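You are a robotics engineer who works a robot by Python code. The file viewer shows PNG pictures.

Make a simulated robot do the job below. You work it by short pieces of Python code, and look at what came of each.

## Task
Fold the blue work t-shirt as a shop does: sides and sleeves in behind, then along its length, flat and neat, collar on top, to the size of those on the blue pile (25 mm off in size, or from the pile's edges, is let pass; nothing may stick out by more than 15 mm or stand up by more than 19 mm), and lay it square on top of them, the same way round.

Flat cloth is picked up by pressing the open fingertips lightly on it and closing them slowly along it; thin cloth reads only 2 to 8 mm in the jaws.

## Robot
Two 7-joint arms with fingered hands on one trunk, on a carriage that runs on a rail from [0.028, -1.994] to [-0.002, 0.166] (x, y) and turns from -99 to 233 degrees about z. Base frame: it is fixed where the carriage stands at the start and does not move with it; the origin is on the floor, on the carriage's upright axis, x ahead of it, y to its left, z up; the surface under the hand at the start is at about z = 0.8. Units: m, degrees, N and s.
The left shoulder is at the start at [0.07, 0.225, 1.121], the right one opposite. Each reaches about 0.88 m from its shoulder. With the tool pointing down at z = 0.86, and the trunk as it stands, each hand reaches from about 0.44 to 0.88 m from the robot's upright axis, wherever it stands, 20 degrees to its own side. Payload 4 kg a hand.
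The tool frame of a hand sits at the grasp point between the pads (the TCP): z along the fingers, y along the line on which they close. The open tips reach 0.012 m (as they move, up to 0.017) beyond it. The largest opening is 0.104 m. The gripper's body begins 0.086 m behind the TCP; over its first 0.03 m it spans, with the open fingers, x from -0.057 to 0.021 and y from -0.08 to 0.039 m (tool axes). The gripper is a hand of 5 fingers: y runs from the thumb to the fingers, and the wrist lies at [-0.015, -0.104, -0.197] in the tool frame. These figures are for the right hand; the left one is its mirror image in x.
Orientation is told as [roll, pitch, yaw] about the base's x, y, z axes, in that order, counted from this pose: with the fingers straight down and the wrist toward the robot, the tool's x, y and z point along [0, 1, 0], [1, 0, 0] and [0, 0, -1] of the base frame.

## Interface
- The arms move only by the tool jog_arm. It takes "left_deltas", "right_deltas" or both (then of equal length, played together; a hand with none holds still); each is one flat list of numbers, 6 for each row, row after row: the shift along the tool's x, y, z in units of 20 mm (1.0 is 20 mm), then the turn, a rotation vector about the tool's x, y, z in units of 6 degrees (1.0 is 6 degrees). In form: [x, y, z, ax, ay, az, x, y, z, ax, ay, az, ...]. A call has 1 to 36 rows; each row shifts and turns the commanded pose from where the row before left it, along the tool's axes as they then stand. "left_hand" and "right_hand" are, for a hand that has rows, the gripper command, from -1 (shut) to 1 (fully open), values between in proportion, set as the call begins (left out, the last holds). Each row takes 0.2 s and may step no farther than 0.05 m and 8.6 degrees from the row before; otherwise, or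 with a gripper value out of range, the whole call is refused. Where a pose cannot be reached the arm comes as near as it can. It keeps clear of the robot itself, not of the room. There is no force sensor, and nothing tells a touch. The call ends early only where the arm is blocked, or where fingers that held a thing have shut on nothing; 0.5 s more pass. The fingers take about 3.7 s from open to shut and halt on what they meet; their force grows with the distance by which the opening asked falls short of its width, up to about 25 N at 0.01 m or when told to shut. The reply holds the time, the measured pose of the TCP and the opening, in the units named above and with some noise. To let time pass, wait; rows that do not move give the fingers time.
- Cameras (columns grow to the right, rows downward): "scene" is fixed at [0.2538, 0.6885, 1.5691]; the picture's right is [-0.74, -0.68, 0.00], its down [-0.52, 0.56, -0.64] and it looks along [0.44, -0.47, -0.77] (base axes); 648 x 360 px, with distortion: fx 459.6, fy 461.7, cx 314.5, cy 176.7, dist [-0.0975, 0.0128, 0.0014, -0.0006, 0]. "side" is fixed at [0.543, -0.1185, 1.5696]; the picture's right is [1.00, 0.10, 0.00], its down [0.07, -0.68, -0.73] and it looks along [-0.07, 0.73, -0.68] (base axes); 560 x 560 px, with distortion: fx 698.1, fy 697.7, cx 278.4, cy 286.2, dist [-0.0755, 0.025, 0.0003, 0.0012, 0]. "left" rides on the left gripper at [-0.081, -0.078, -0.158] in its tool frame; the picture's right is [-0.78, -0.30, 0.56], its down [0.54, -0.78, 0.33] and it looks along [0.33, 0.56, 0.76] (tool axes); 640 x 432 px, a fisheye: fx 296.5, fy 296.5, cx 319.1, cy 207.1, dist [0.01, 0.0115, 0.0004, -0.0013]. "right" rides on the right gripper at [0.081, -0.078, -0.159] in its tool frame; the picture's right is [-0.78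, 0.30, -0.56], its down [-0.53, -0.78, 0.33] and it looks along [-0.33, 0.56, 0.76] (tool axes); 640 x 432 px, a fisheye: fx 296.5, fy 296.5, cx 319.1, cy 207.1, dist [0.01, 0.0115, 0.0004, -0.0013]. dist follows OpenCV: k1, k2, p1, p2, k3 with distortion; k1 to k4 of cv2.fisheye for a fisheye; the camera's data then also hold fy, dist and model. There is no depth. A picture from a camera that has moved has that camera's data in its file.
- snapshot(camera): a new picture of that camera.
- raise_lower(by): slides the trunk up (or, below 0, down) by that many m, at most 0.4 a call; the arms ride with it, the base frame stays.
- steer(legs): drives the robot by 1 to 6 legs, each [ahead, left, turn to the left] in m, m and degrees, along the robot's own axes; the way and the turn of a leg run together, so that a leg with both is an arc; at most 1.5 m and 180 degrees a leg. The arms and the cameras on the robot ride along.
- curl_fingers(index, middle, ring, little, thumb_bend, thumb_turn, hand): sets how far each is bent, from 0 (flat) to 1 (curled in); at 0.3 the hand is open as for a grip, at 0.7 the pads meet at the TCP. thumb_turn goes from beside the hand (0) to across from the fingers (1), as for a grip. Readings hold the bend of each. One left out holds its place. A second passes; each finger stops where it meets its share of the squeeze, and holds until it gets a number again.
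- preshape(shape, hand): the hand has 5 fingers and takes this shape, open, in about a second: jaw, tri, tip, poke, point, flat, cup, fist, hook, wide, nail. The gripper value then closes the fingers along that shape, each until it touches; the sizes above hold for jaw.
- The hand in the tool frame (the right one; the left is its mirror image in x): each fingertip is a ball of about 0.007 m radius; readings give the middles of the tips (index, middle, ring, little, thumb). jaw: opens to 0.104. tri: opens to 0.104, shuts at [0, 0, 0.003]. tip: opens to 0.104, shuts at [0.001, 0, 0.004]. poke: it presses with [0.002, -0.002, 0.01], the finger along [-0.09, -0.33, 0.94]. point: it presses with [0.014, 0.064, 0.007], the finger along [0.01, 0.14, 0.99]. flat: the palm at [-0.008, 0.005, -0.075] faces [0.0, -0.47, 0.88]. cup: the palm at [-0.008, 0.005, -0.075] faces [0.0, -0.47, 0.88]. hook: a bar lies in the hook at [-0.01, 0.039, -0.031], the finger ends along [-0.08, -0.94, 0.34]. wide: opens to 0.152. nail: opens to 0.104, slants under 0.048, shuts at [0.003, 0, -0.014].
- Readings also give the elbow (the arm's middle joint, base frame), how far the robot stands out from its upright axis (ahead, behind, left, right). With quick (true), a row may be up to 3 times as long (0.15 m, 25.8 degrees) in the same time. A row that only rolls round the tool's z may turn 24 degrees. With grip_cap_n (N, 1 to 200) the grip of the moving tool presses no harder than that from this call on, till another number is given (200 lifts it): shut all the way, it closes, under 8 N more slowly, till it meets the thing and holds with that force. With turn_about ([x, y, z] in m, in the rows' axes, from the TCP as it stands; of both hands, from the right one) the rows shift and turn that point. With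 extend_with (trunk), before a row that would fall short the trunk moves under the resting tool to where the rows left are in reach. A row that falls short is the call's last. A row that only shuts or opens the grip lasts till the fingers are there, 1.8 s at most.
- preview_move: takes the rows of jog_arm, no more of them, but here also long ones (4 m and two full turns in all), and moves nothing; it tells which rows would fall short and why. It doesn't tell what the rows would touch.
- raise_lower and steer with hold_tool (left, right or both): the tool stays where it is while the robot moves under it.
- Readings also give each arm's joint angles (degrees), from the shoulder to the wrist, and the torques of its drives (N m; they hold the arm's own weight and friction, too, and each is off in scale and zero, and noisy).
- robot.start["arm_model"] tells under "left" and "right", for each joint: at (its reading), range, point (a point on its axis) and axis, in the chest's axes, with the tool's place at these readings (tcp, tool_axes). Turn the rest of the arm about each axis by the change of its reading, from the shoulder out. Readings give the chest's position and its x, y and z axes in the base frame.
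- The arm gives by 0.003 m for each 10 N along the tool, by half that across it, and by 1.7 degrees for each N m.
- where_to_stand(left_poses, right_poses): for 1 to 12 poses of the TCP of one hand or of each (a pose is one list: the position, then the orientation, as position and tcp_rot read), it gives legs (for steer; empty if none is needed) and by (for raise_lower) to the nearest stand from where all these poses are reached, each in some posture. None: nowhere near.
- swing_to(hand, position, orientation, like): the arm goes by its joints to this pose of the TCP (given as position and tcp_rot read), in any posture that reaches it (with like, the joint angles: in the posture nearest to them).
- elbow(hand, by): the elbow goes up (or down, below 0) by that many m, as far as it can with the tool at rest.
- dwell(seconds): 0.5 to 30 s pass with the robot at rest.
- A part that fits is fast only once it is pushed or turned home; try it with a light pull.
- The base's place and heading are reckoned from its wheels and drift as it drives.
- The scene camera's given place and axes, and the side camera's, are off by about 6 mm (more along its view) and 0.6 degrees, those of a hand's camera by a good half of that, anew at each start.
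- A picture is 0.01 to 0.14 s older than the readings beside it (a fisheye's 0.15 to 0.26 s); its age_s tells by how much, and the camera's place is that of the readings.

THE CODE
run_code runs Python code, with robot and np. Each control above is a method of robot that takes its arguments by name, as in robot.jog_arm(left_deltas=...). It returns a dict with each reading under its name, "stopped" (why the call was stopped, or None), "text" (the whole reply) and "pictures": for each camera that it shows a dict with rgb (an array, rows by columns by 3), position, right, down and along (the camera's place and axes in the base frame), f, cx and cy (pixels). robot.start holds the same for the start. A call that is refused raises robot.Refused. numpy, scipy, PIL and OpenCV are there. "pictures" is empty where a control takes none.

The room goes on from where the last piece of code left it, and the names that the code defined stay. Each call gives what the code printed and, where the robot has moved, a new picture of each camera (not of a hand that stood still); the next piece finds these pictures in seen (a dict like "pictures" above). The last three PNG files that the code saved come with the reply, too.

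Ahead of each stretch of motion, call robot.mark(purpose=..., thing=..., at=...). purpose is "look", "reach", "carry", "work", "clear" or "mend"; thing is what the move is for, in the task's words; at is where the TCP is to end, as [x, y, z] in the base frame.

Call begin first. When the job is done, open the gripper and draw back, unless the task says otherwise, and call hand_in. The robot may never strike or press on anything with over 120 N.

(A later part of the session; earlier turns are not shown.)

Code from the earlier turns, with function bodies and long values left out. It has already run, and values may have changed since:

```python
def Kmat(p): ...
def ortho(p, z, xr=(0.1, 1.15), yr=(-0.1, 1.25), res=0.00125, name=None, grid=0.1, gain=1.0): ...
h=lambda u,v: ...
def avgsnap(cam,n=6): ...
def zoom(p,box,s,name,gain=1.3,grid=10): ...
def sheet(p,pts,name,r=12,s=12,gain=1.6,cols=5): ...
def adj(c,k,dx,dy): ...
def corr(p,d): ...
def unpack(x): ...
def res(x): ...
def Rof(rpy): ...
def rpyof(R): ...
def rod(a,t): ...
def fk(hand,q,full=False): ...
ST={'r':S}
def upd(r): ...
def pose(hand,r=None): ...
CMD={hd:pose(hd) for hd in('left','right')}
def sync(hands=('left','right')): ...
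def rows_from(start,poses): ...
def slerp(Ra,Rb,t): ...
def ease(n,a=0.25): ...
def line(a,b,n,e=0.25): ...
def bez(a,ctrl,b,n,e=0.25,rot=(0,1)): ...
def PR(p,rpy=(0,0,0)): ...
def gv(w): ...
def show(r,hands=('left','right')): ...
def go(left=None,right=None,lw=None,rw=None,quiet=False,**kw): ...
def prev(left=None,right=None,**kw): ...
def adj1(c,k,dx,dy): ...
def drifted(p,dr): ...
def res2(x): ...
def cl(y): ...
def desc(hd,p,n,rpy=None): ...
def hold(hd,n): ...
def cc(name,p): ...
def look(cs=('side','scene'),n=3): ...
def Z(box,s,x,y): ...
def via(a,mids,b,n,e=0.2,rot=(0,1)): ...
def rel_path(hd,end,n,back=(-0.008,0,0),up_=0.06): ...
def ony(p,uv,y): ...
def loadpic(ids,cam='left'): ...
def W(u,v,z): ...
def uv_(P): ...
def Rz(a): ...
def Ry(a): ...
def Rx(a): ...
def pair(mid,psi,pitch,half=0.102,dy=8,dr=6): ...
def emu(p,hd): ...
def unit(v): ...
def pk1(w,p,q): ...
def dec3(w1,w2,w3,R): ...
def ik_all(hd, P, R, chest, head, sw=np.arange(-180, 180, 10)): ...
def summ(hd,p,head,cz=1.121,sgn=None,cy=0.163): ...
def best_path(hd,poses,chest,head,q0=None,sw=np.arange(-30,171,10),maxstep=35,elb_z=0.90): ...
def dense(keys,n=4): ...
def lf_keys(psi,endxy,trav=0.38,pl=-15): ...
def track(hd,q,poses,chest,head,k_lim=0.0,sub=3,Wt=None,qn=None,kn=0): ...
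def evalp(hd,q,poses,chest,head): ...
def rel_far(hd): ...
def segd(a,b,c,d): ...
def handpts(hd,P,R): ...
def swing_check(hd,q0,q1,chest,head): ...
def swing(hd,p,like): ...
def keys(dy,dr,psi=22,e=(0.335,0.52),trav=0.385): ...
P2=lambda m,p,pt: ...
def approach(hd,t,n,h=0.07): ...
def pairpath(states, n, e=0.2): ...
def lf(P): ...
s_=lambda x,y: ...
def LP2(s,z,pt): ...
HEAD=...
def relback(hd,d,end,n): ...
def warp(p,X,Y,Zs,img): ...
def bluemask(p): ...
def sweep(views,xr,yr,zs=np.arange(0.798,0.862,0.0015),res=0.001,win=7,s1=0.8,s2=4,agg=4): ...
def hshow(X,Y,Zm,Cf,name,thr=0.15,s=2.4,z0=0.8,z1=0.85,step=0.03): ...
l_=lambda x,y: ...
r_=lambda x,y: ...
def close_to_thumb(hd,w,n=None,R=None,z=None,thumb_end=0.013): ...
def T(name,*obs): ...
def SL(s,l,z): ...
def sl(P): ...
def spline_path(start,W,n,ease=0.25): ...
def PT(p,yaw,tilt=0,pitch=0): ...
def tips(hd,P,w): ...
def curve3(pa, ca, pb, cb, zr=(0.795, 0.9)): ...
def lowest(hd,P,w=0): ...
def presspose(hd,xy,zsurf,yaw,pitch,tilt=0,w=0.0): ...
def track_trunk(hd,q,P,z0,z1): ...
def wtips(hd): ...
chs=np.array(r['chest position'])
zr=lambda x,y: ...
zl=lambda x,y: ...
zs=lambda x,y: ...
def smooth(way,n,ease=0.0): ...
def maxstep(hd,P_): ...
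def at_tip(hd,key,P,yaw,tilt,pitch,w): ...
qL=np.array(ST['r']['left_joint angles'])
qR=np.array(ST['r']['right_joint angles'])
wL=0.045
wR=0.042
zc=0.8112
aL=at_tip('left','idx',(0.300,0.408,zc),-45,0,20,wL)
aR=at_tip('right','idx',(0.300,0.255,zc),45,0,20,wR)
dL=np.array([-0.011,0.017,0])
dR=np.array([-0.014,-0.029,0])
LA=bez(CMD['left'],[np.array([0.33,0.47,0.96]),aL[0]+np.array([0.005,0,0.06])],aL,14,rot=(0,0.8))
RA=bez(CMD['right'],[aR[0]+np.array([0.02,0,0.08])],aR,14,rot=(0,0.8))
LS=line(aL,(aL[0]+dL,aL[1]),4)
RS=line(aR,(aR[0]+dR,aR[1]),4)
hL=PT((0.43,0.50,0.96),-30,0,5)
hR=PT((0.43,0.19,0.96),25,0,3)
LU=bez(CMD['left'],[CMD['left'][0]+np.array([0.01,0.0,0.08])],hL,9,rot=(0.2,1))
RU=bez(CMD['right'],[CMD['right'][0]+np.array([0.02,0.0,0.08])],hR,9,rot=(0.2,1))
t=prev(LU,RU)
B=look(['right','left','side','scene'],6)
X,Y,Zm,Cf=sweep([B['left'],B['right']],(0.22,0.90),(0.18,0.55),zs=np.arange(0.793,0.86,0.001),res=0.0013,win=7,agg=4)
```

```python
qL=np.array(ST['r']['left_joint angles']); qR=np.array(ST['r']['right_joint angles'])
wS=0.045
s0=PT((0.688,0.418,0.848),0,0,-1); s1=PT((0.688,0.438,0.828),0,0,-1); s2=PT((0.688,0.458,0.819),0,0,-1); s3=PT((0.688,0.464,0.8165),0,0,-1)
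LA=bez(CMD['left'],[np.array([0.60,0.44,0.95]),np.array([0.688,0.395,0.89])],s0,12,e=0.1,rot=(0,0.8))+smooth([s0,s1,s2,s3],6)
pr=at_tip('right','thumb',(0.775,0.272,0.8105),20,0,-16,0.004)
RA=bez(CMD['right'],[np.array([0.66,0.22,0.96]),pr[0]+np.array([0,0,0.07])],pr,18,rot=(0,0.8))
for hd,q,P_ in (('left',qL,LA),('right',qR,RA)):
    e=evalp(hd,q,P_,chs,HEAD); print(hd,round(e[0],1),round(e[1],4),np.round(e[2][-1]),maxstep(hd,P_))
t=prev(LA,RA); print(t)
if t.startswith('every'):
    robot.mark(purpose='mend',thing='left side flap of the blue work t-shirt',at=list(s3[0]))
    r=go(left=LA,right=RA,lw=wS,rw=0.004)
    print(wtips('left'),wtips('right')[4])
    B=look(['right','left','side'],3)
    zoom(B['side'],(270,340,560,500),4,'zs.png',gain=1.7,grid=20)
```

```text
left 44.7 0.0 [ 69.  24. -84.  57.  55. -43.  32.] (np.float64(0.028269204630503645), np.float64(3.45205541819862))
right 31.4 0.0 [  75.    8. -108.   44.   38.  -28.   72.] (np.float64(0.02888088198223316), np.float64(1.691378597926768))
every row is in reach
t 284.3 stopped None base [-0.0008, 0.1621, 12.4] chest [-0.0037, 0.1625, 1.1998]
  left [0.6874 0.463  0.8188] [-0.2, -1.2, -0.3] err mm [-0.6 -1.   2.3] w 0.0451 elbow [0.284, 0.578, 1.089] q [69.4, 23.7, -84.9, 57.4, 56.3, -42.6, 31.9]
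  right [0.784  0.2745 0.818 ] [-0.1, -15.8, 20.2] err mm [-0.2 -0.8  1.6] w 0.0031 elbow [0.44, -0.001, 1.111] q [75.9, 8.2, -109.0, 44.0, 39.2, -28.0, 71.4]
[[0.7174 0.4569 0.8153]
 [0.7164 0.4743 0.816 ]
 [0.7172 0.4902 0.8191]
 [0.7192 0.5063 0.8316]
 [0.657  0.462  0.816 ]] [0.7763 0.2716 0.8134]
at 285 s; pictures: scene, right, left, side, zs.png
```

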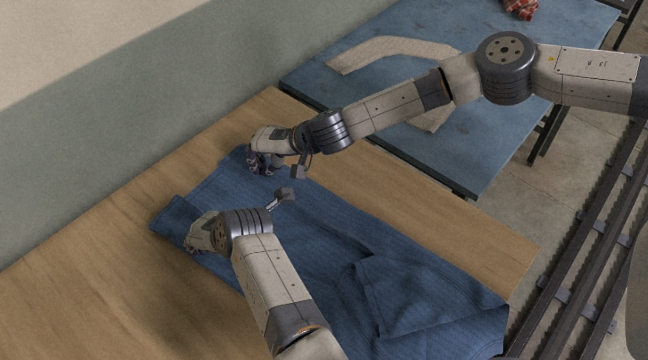

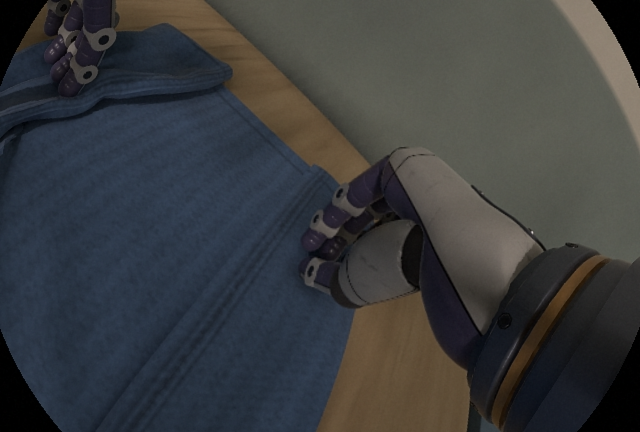

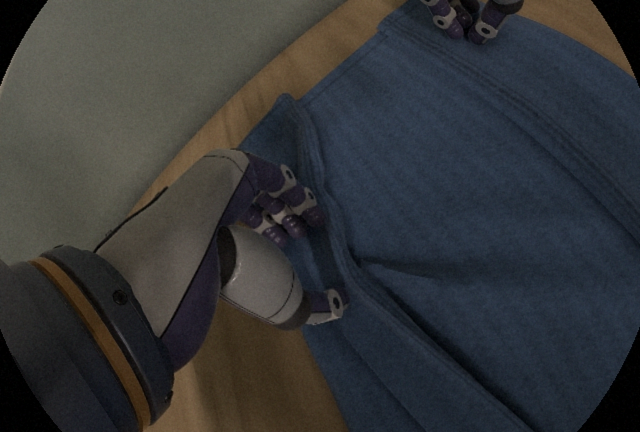

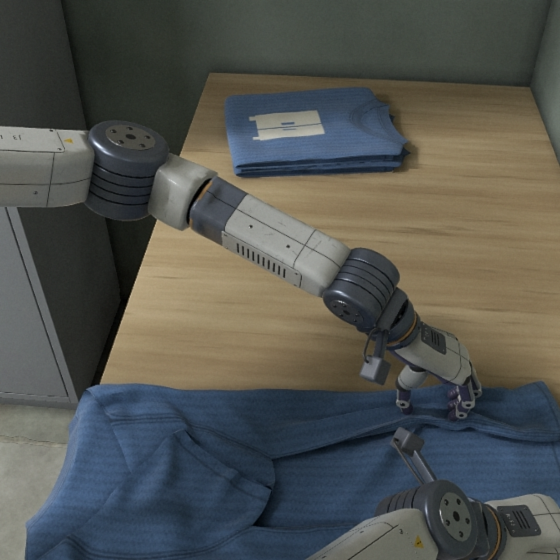

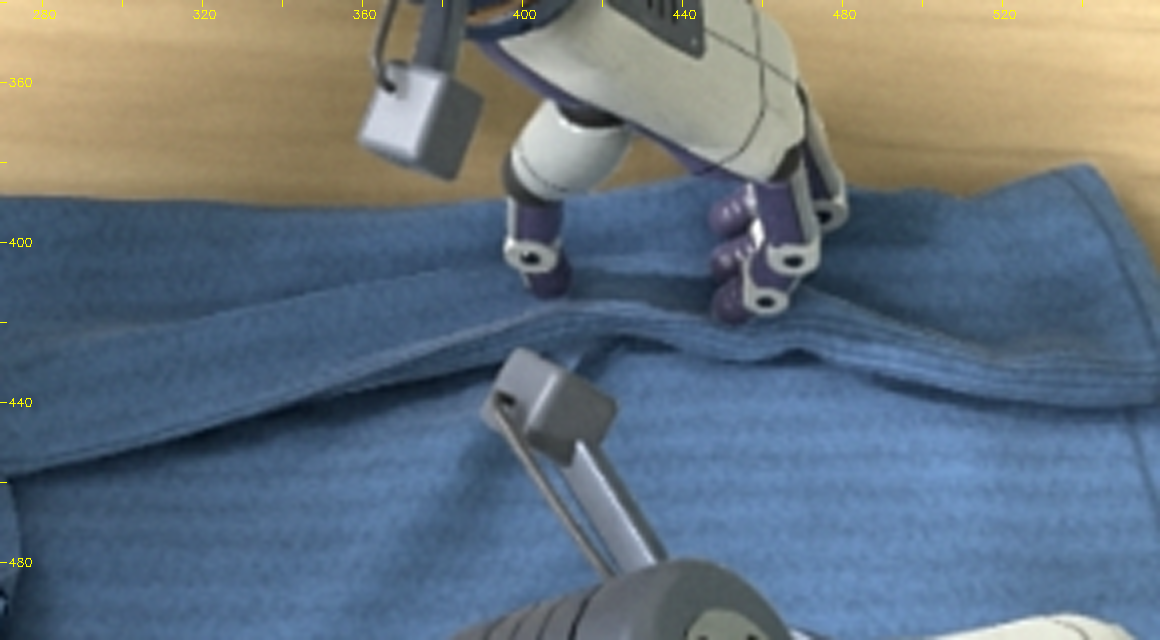

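```python
import inspect
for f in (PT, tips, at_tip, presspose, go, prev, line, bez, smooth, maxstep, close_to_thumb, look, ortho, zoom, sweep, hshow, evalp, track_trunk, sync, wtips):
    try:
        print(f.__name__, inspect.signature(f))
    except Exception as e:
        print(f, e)
show(ST['r'])
look(['scene','side','left','right'],4)
print(B.keys())
```

```text
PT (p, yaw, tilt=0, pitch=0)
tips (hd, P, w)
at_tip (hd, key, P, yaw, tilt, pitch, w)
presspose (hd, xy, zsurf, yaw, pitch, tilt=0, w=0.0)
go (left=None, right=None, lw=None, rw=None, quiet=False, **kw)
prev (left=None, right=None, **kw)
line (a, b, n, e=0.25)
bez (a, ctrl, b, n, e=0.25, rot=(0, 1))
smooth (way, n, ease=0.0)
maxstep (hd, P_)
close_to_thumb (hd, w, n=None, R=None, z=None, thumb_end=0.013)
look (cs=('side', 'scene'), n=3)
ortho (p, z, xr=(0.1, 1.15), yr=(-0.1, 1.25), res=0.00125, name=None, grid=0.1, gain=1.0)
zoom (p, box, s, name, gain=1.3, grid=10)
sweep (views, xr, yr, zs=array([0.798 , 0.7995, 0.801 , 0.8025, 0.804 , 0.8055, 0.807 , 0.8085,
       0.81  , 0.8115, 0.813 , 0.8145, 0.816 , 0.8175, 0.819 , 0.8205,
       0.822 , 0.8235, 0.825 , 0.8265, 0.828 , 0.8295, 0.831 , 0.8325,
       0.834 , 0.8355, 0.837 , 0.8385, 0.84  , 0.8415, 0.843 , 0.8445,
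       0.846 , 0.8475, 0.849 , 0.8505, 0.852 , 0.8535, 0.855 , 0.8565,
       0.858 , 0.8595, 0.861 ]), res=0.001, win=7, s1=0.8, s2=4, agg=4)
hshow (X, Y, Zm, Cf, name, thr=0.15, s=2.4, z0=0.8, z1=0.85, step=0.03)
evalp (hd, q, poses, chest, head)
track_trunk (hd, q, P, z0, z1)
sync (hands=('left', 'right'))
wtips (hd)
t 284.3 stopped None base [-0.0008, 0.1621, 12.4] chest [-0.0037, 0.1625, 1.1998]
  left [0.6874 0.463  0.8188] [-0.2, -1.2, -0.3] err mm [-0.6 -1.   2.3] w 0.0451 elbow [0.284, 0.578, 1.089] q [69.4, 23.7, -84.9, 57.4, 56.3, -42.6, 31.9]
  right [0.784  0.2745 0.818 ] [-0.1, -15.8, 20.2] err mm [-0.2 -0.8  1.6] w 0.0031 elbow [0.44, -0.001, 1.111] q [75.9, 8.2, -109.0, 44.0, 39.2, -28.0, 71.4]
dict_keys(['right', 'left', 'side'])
at 285 s; pictures: none, as the robot has not moved
```

```python
from PIL import Image
B=look(('side','scene','left','right'),4) if False else B
r_=look(('side','scene','left','right'),4)
print(type(r_), (r_.keys() if r_ is not None else None), B.keys())
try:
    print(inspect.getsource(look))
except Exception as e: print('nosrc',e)
```

```text
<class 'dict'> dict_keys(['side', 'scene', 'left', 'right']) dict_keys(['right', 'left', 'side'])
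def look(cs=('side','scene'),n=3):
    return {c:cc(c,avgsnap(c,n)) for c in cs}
at 285 s; pictures: none, as the robot has not moved
```

```python
B=r_
Image.fromarray(np.clip(B['side']['rgb'],0,255).astype(np.uint8)).resize((1120,1120),Image.LANCZOS).save('side.png')
Image.fromarray(np.clip(B['scene']['rgb'],0,255).astype(np.uint8)).resize((1296,720),Image.LANCZOS).save('scene.png')
Image.fromarray(np.hstack([np.clip(B[c]['rgb'],0,255).astype(np.uint8) for c in ('left','right')])).resize((1920,648),Image.LANCZOS).save('hands.png')
```

```text
at 285 s; pictures: side.png, scene.png, hands.png
```

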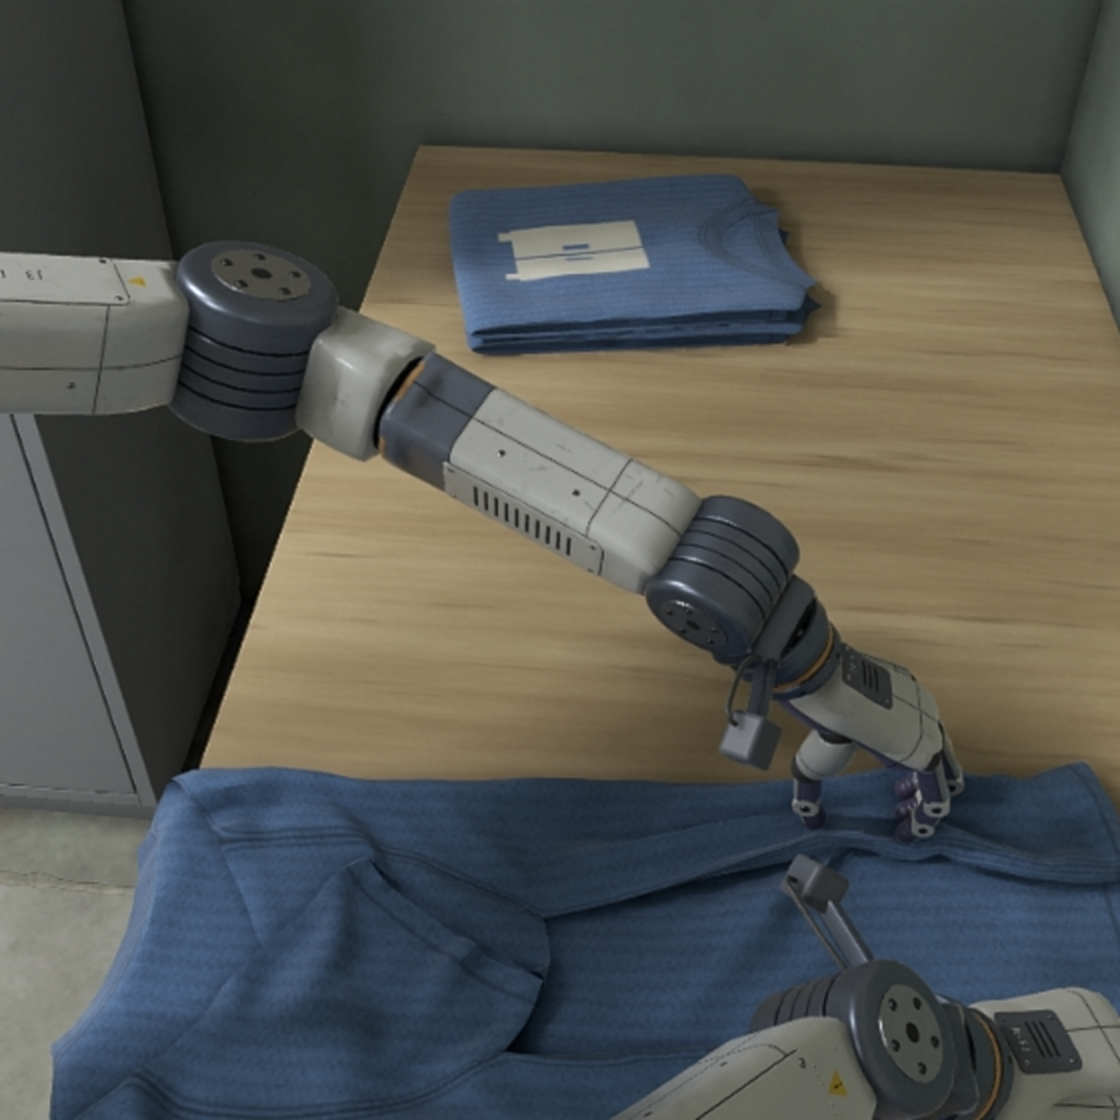

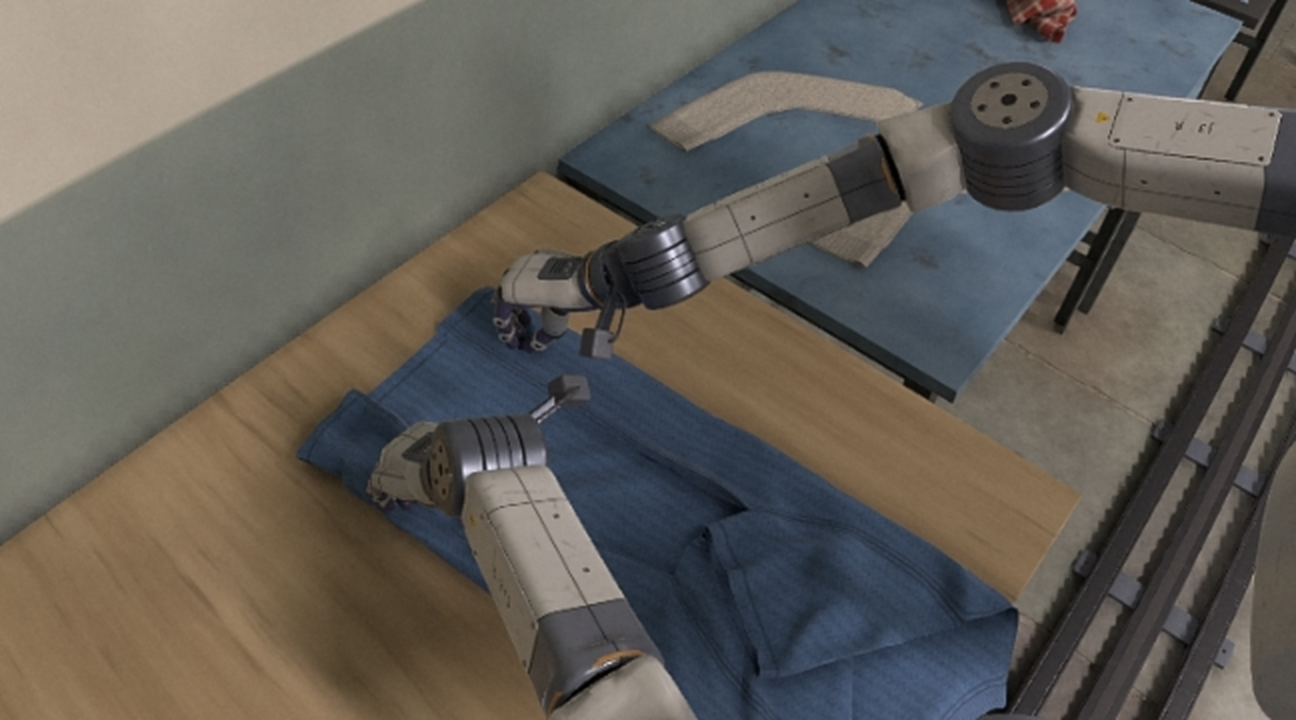

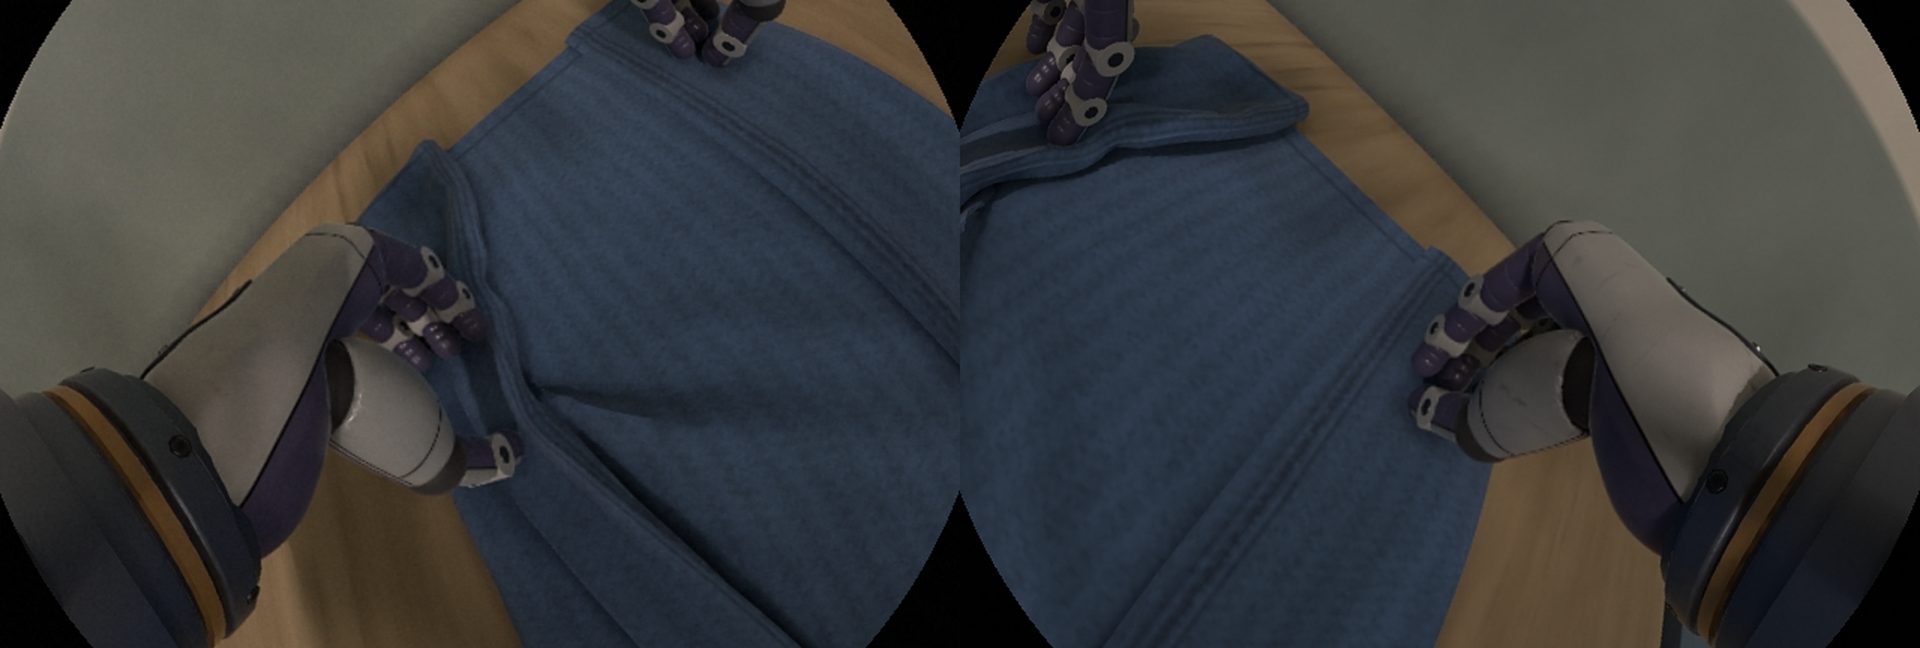

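```python
zoom(B['side'],(250,350,560,480),5,'z1.png',gain=1.6)
zoom(B['right'],(0,0,260,160),6,'z2.png',gain=2.2)
zoom(B['left'],(230,80,520,432),4,'z3.png',gain=2.2)
```

```text
at 285 s; pictures: z1.png, z2.png, z3.png
```

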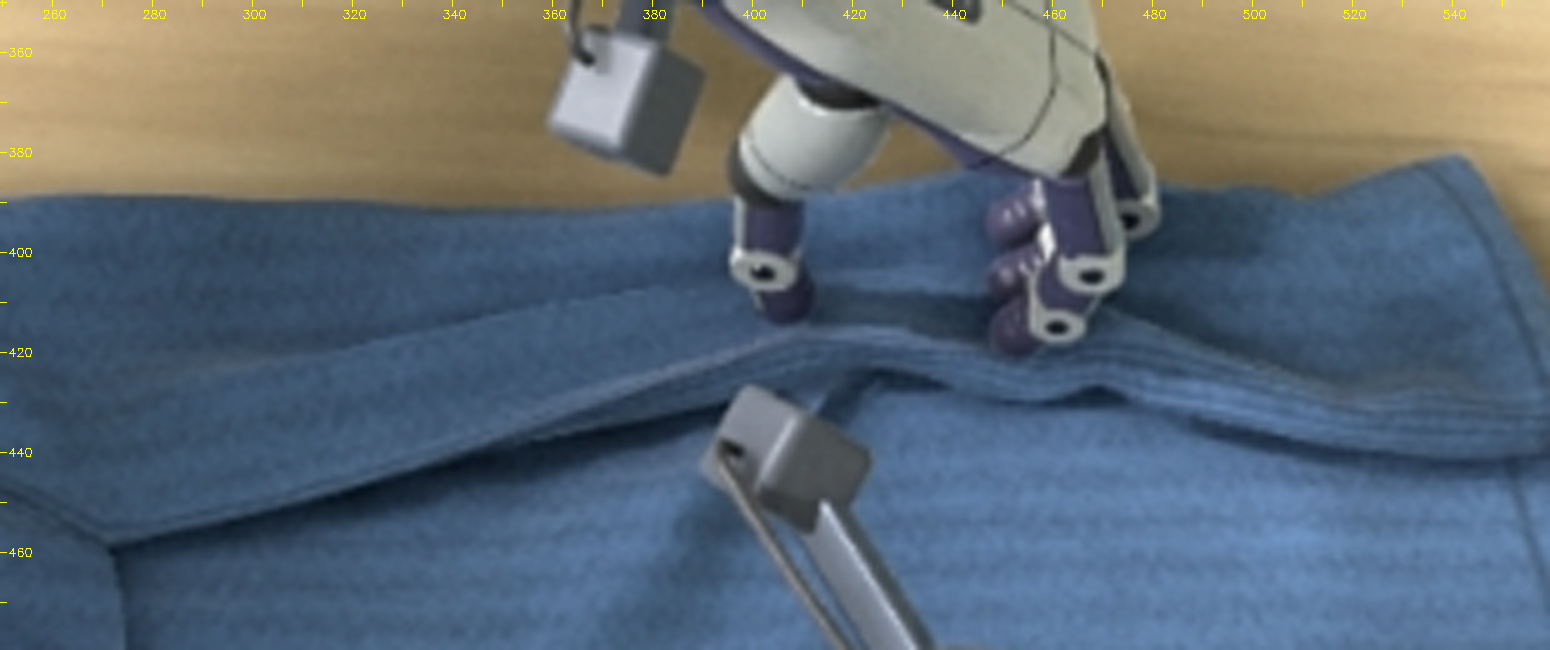

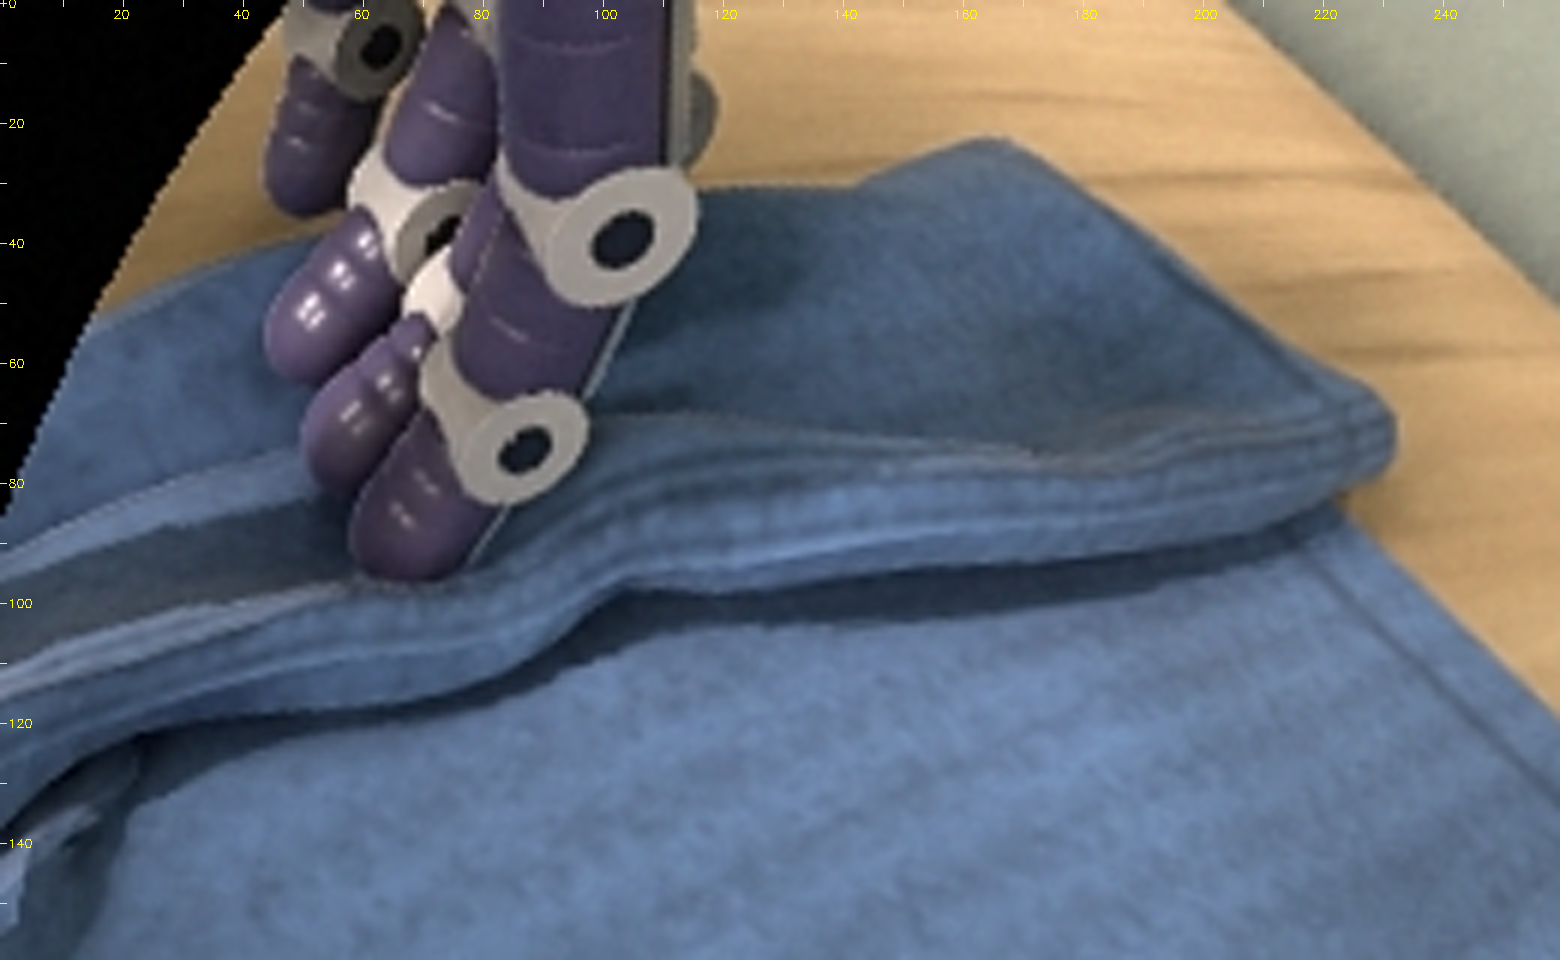

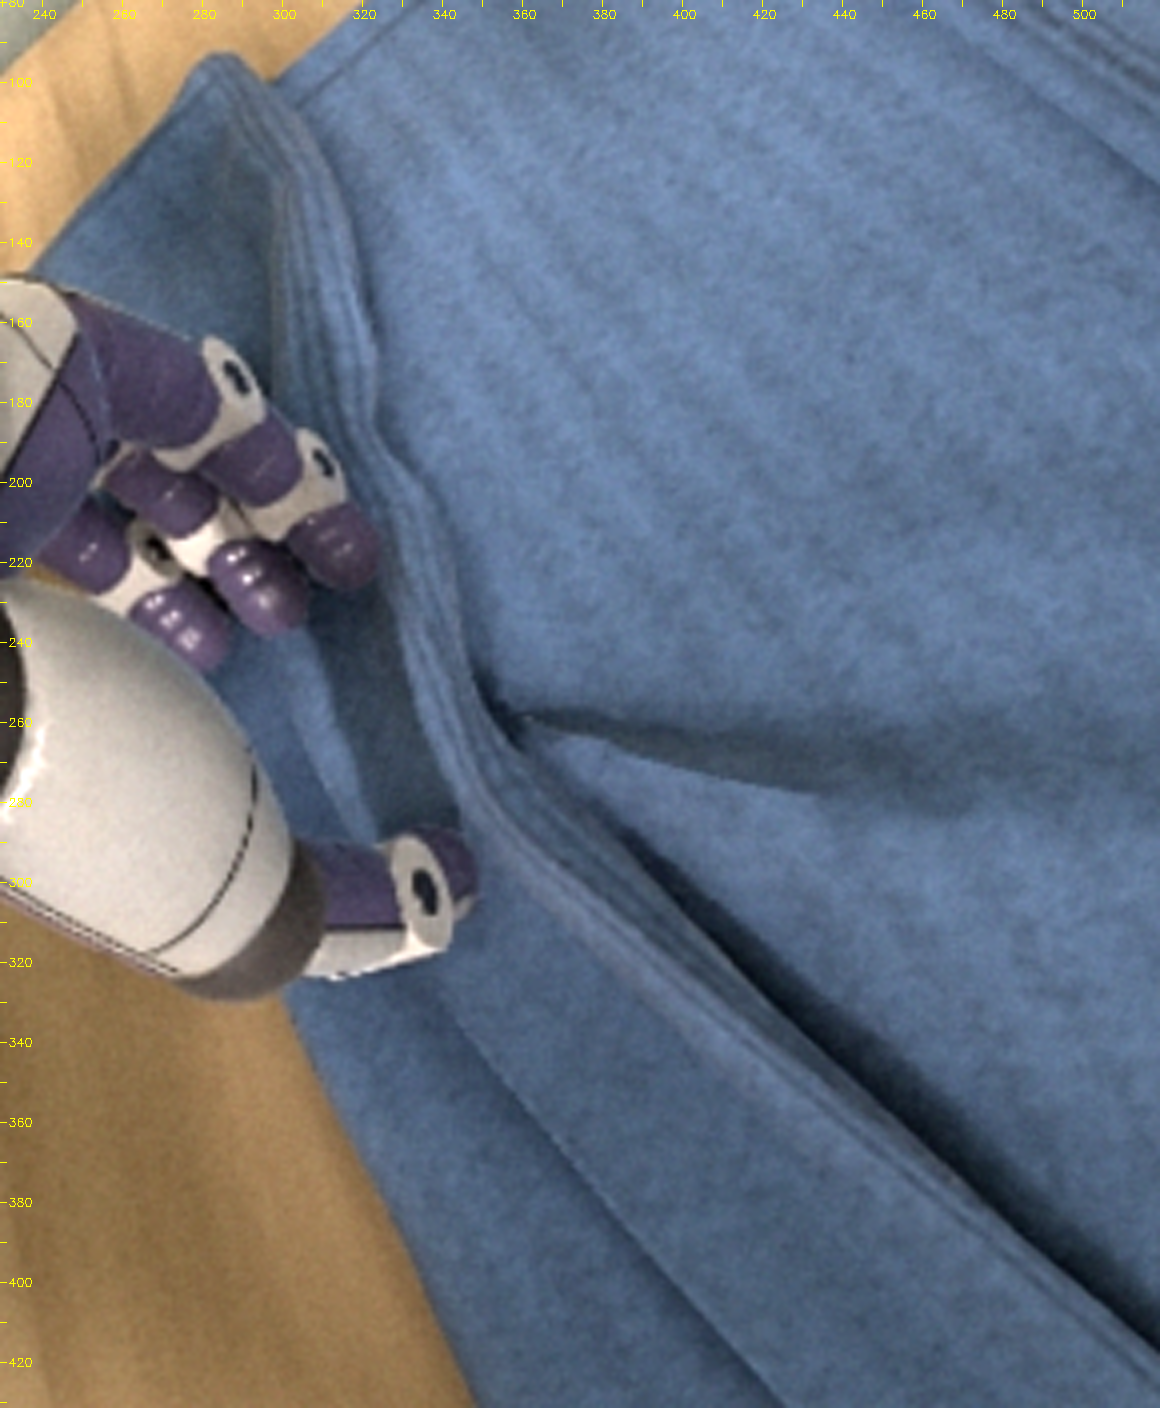

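```python
qL=np.array(ST['r']['left_joints']) if 'left_joints' in ST['r'] else None
print([k for k in ST['r'].keys()])
for x in (0.75,0.76,0.77,0.78):
  for pit in (-14,-20,-26):
    P=at_tip('left','thumb',(x,0.485,0.812),4,0,pit,0.045)
    print(x,pit,P[0].round(3),prev([P],None)[:110])
```

```text
['stopped', 'text', 'time', 'left_position', 'left_tcp_rot', 'left_grip_width', 'left_shape', 'left_bend', 'left_fingertips', 'left_joint angles', 'left_joint torques', 'left_elbow', 'right_position', 'right_tcp_rot', 'right_grip_width', 'right_shape', 'right_bend', 'right_fingertips', 'right_joint angles', 'right_joint torques', 'right_elbow', "left joints allow a turn about the tool's z of", "right joints allow a turn about the tool's z of", 'trunk travel left (down, up)', 'robot x, y, heading', 'stands out', 'chest position', 'chest axes', 'pictures']
0.75 -14 [0.78  0.487 0.822] every row is in reach
0.75 -20 [0.778 0.487 0.826] every row is in reach
0.75 -26 [0.777 0.487 0.828] every row is in reach
0.76 -14 [0.79  0.487 0.822] every row is in reach
0.76 -20 [0.788 0.487 0.826] every row is in reach
0.76 -26 [0.787 0.487 0.828] every row is in reach
0.77 -14 [0.8   0.487 0.822] left hand would fall short: row 1 (row 1: the arm is stretched; short by 0.017 m and 2.0 degrees; the last pos
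0.77 -20 [0.798 0.487 0.826] every row is in reach
0.77 -26 [0.797 0.487 0.828] every row is in reach
0.78 -14 [0.81  0.487 0.822] left hand would fall short: row 1 (row 1: the arm is stretched; short by 0.03 m and 3.0 degrees; the last pose
0.78 -20 [0.808 0.487 0.826] left hand would fall short: row 1 (row 1: the arm is stretched; short by 0.014 m and 2.0 degrees; the last pos
0.78 -26 [0.807 0.487 0.828] every row is in reach
at 285 s; pictures: scene, side
```

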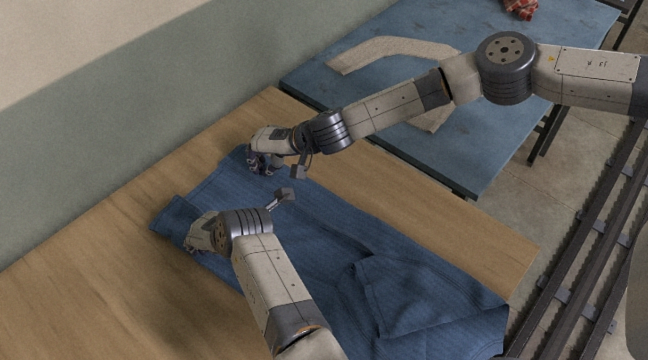

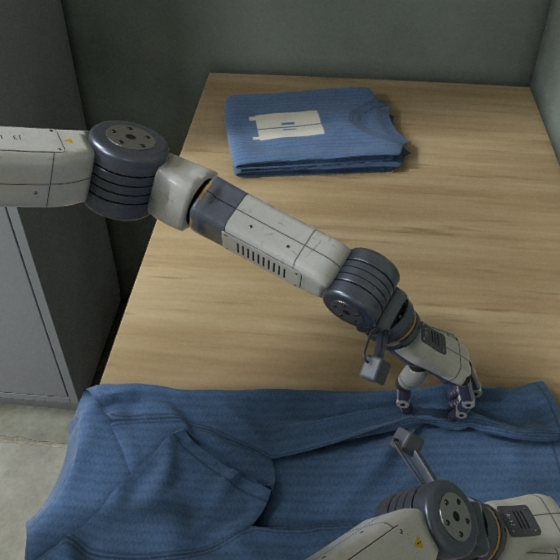

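```python
PL=at_tip('left','thumb',(0.765,0.483,0.826),4,0,-18,0.045)
a=CMD['left']
path=bez(a,[a[0]+[0,0,0.04],PL[0]+[-0.02,0,0.02]],PL,7)
print(maxstep('left',path),prev(path,None)[:100])
robot.mark(purpose='reach',thing='hem end of the blue work t-shirt',at=[float(v) for v in PL[0]])
go(left=path)
B=look(('side','scene','left','right'),4)
zoom(B['side'],(220,340,560,500),4.5,'z1.png',gain=1.6)
Image.fromarray(np.hstack([np.clip(B[c]['rgb']*1.9,0,255).astype(np.uint8) for c in ('left','right')])).resize((1920,648),Image.LANCZOS).save('hands.png')
print(wtips('left'))
```

```text
(np.float64(0.021989349241069857), np.float64(3.028398952137433)) every row is in reach
t 286.7 stopped None base [-0.0008, 0.1621, 12.4] chest [-0.0032, 0.1627, 1.1997]
  left [0.7937 0.4836 0.8394] [0.1, -18.1, 3.8] err mm [-0.3 -1.4  0.8] w 0.0449 elbow [0.326, 0.486, 1.085] q [69.6, 6.6, -78.9, 22.1, 57.5, -20.5, 19.7]
[[0.8238 0.4797 0.8448]
 [0.823  0.4965 0.8449]
 [0.8201 0.5128 0.8485]
 [0.8171 0.5286 0.861 ]
 [0.7661 0.4816 0.8276]]
at 287 s; pictures: scene, left, side, z1.png, hands.png
```

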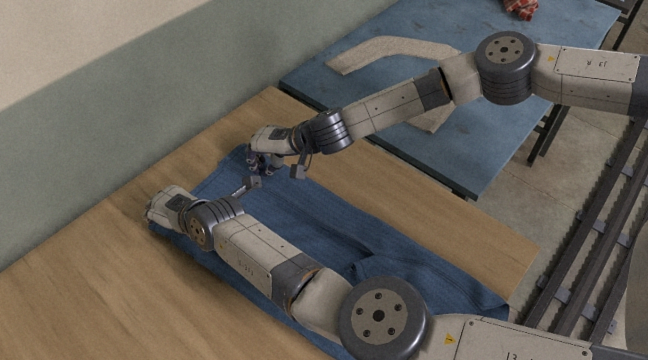

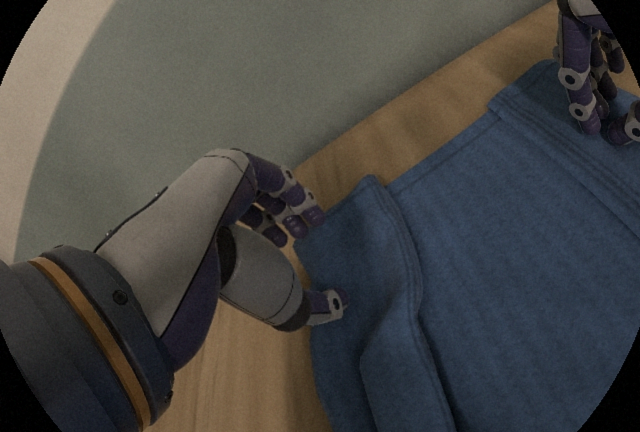

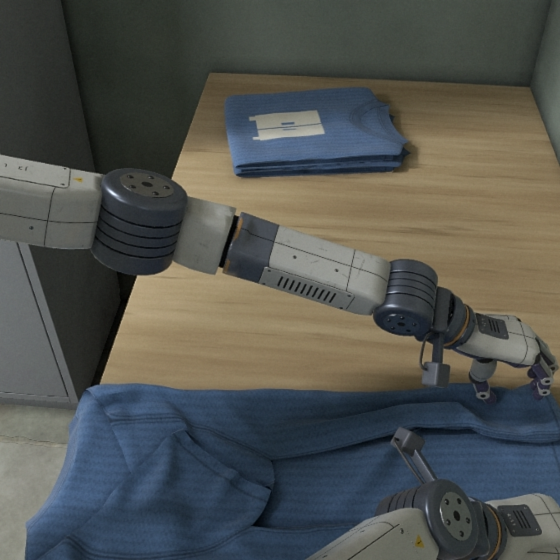

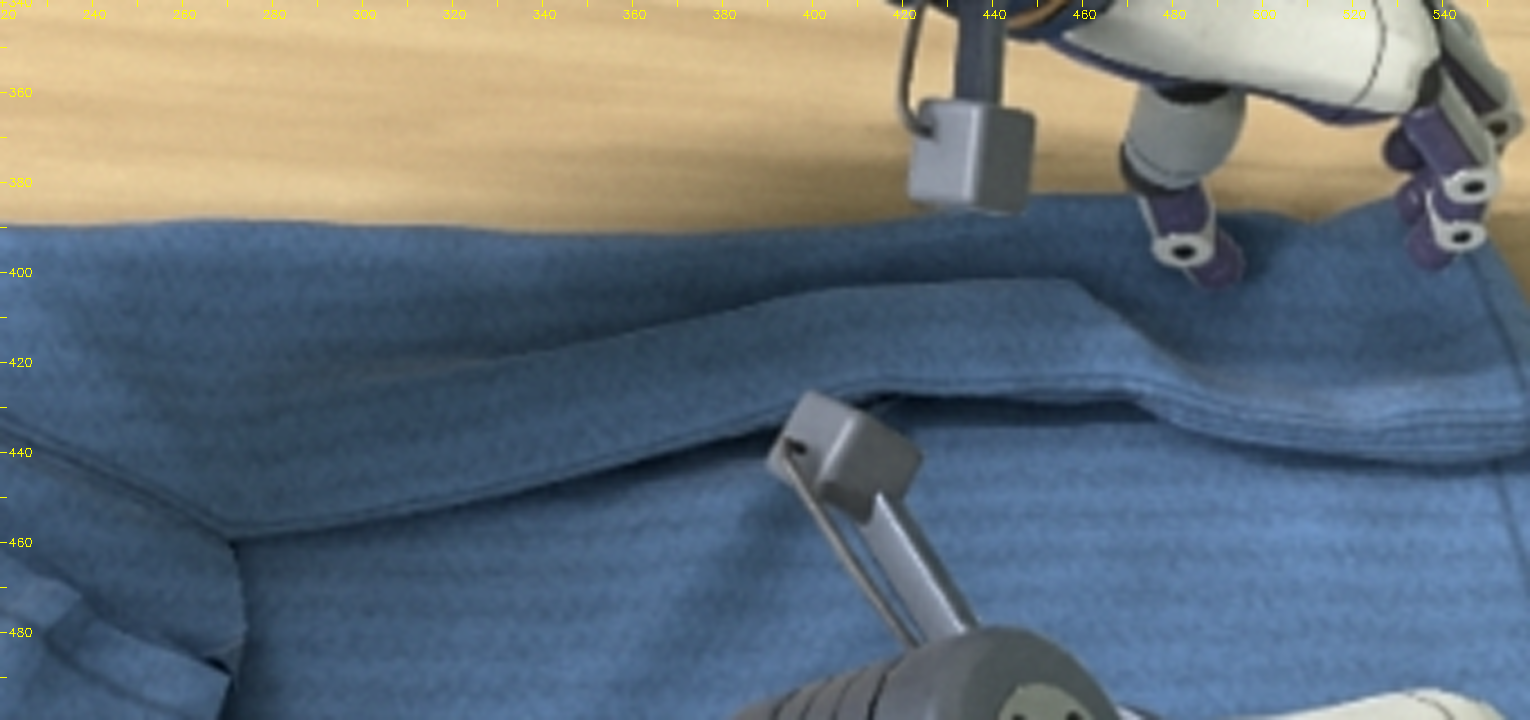

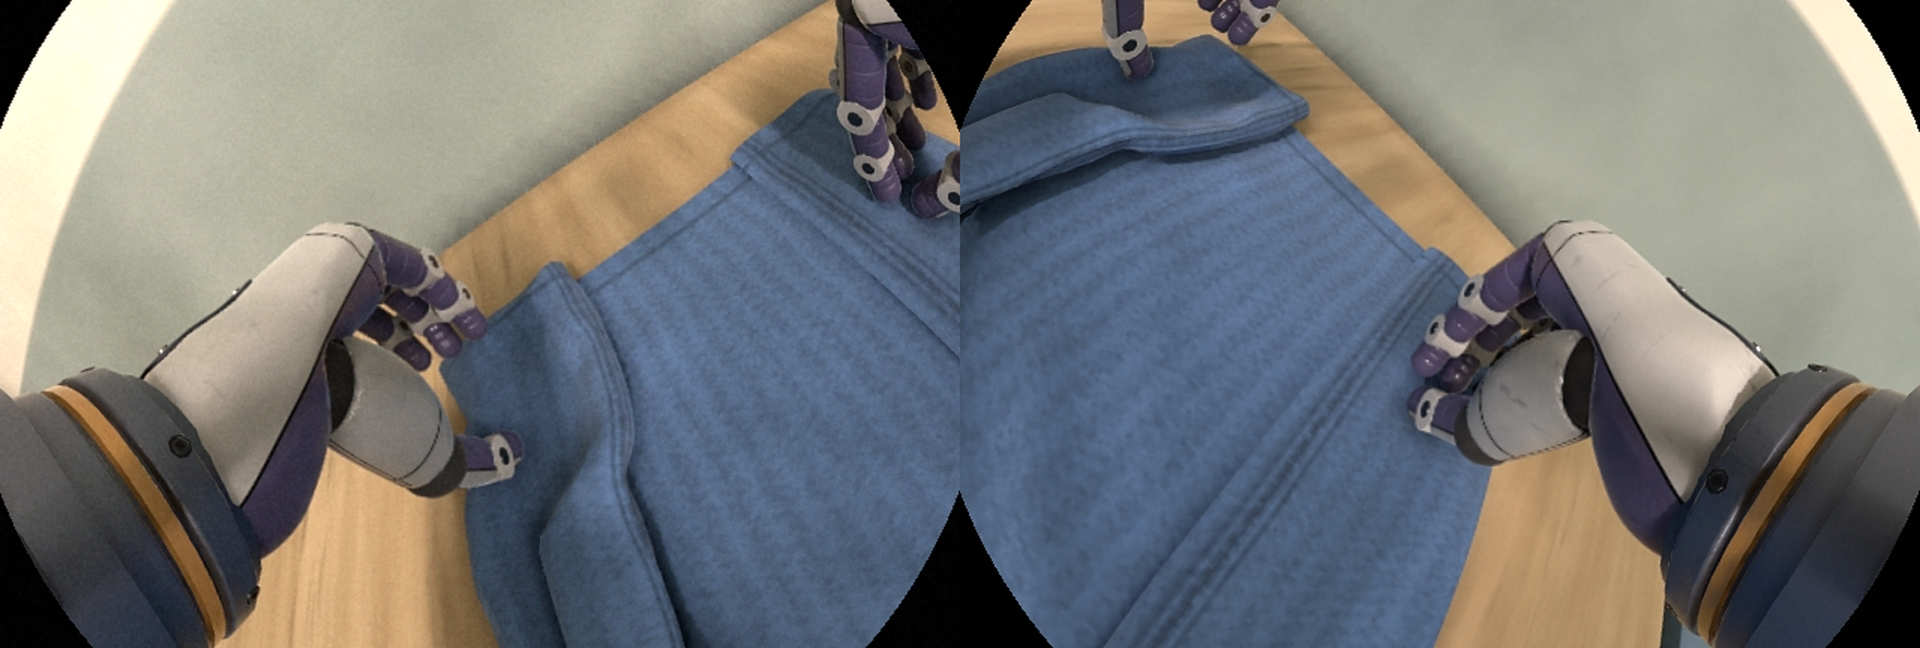

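```python
X,Y,Zm,Cf=sweep([B['side'],B['left'],B['right']],(0.55,0.92),(0.33,0.56))
hshow(X,Y,Zm,Cf,'h.png',s=3,z0=0.8,z1=0.84,step=0.02)
T('pleat apex',('side',(457,402)),('left',(361,358)),('right',((1065-960)/1.5,93/1.5)))
T('seam kink',('side',(470,425)),('left',(418,314)),('right',((1130-960)/1.5,135/1.5)))
```

```text
pleat apex (array([0.72782977, 0.47616402, 0.82367206]), [0.0007, 0.0008, 0.0008])
seam kink (array([0.740839  , 0.43805547, 0.82577198]), [0.0002, 0.0018, 0.0019])
at 287 s; pictures: h.png
```

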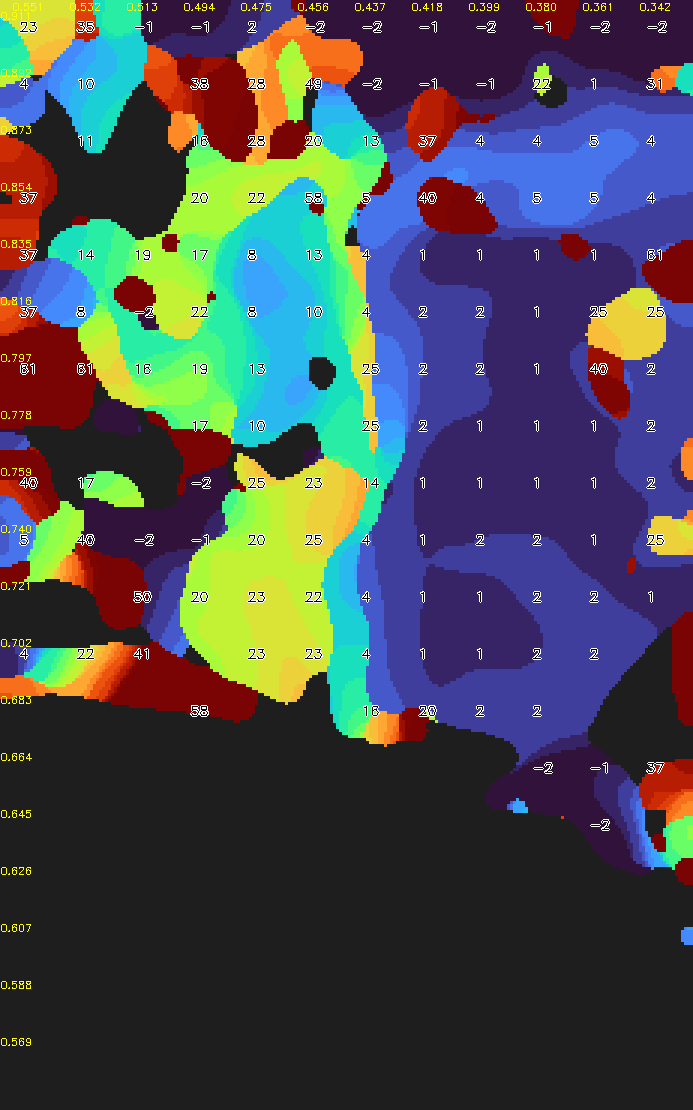

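```python
zoom(B['left'],(280,160,500,432),5,'z1.png',gain=2.6)
zoom(B['right'],(0,0,260,170),6,'z2.png',gain=2.4)
zoom(B['scene'],(130,170,420,360),5,'z3.png',gain=2.2)
```

```text
at 287 s; pictures: z1.png, z2.png, z3.png
```

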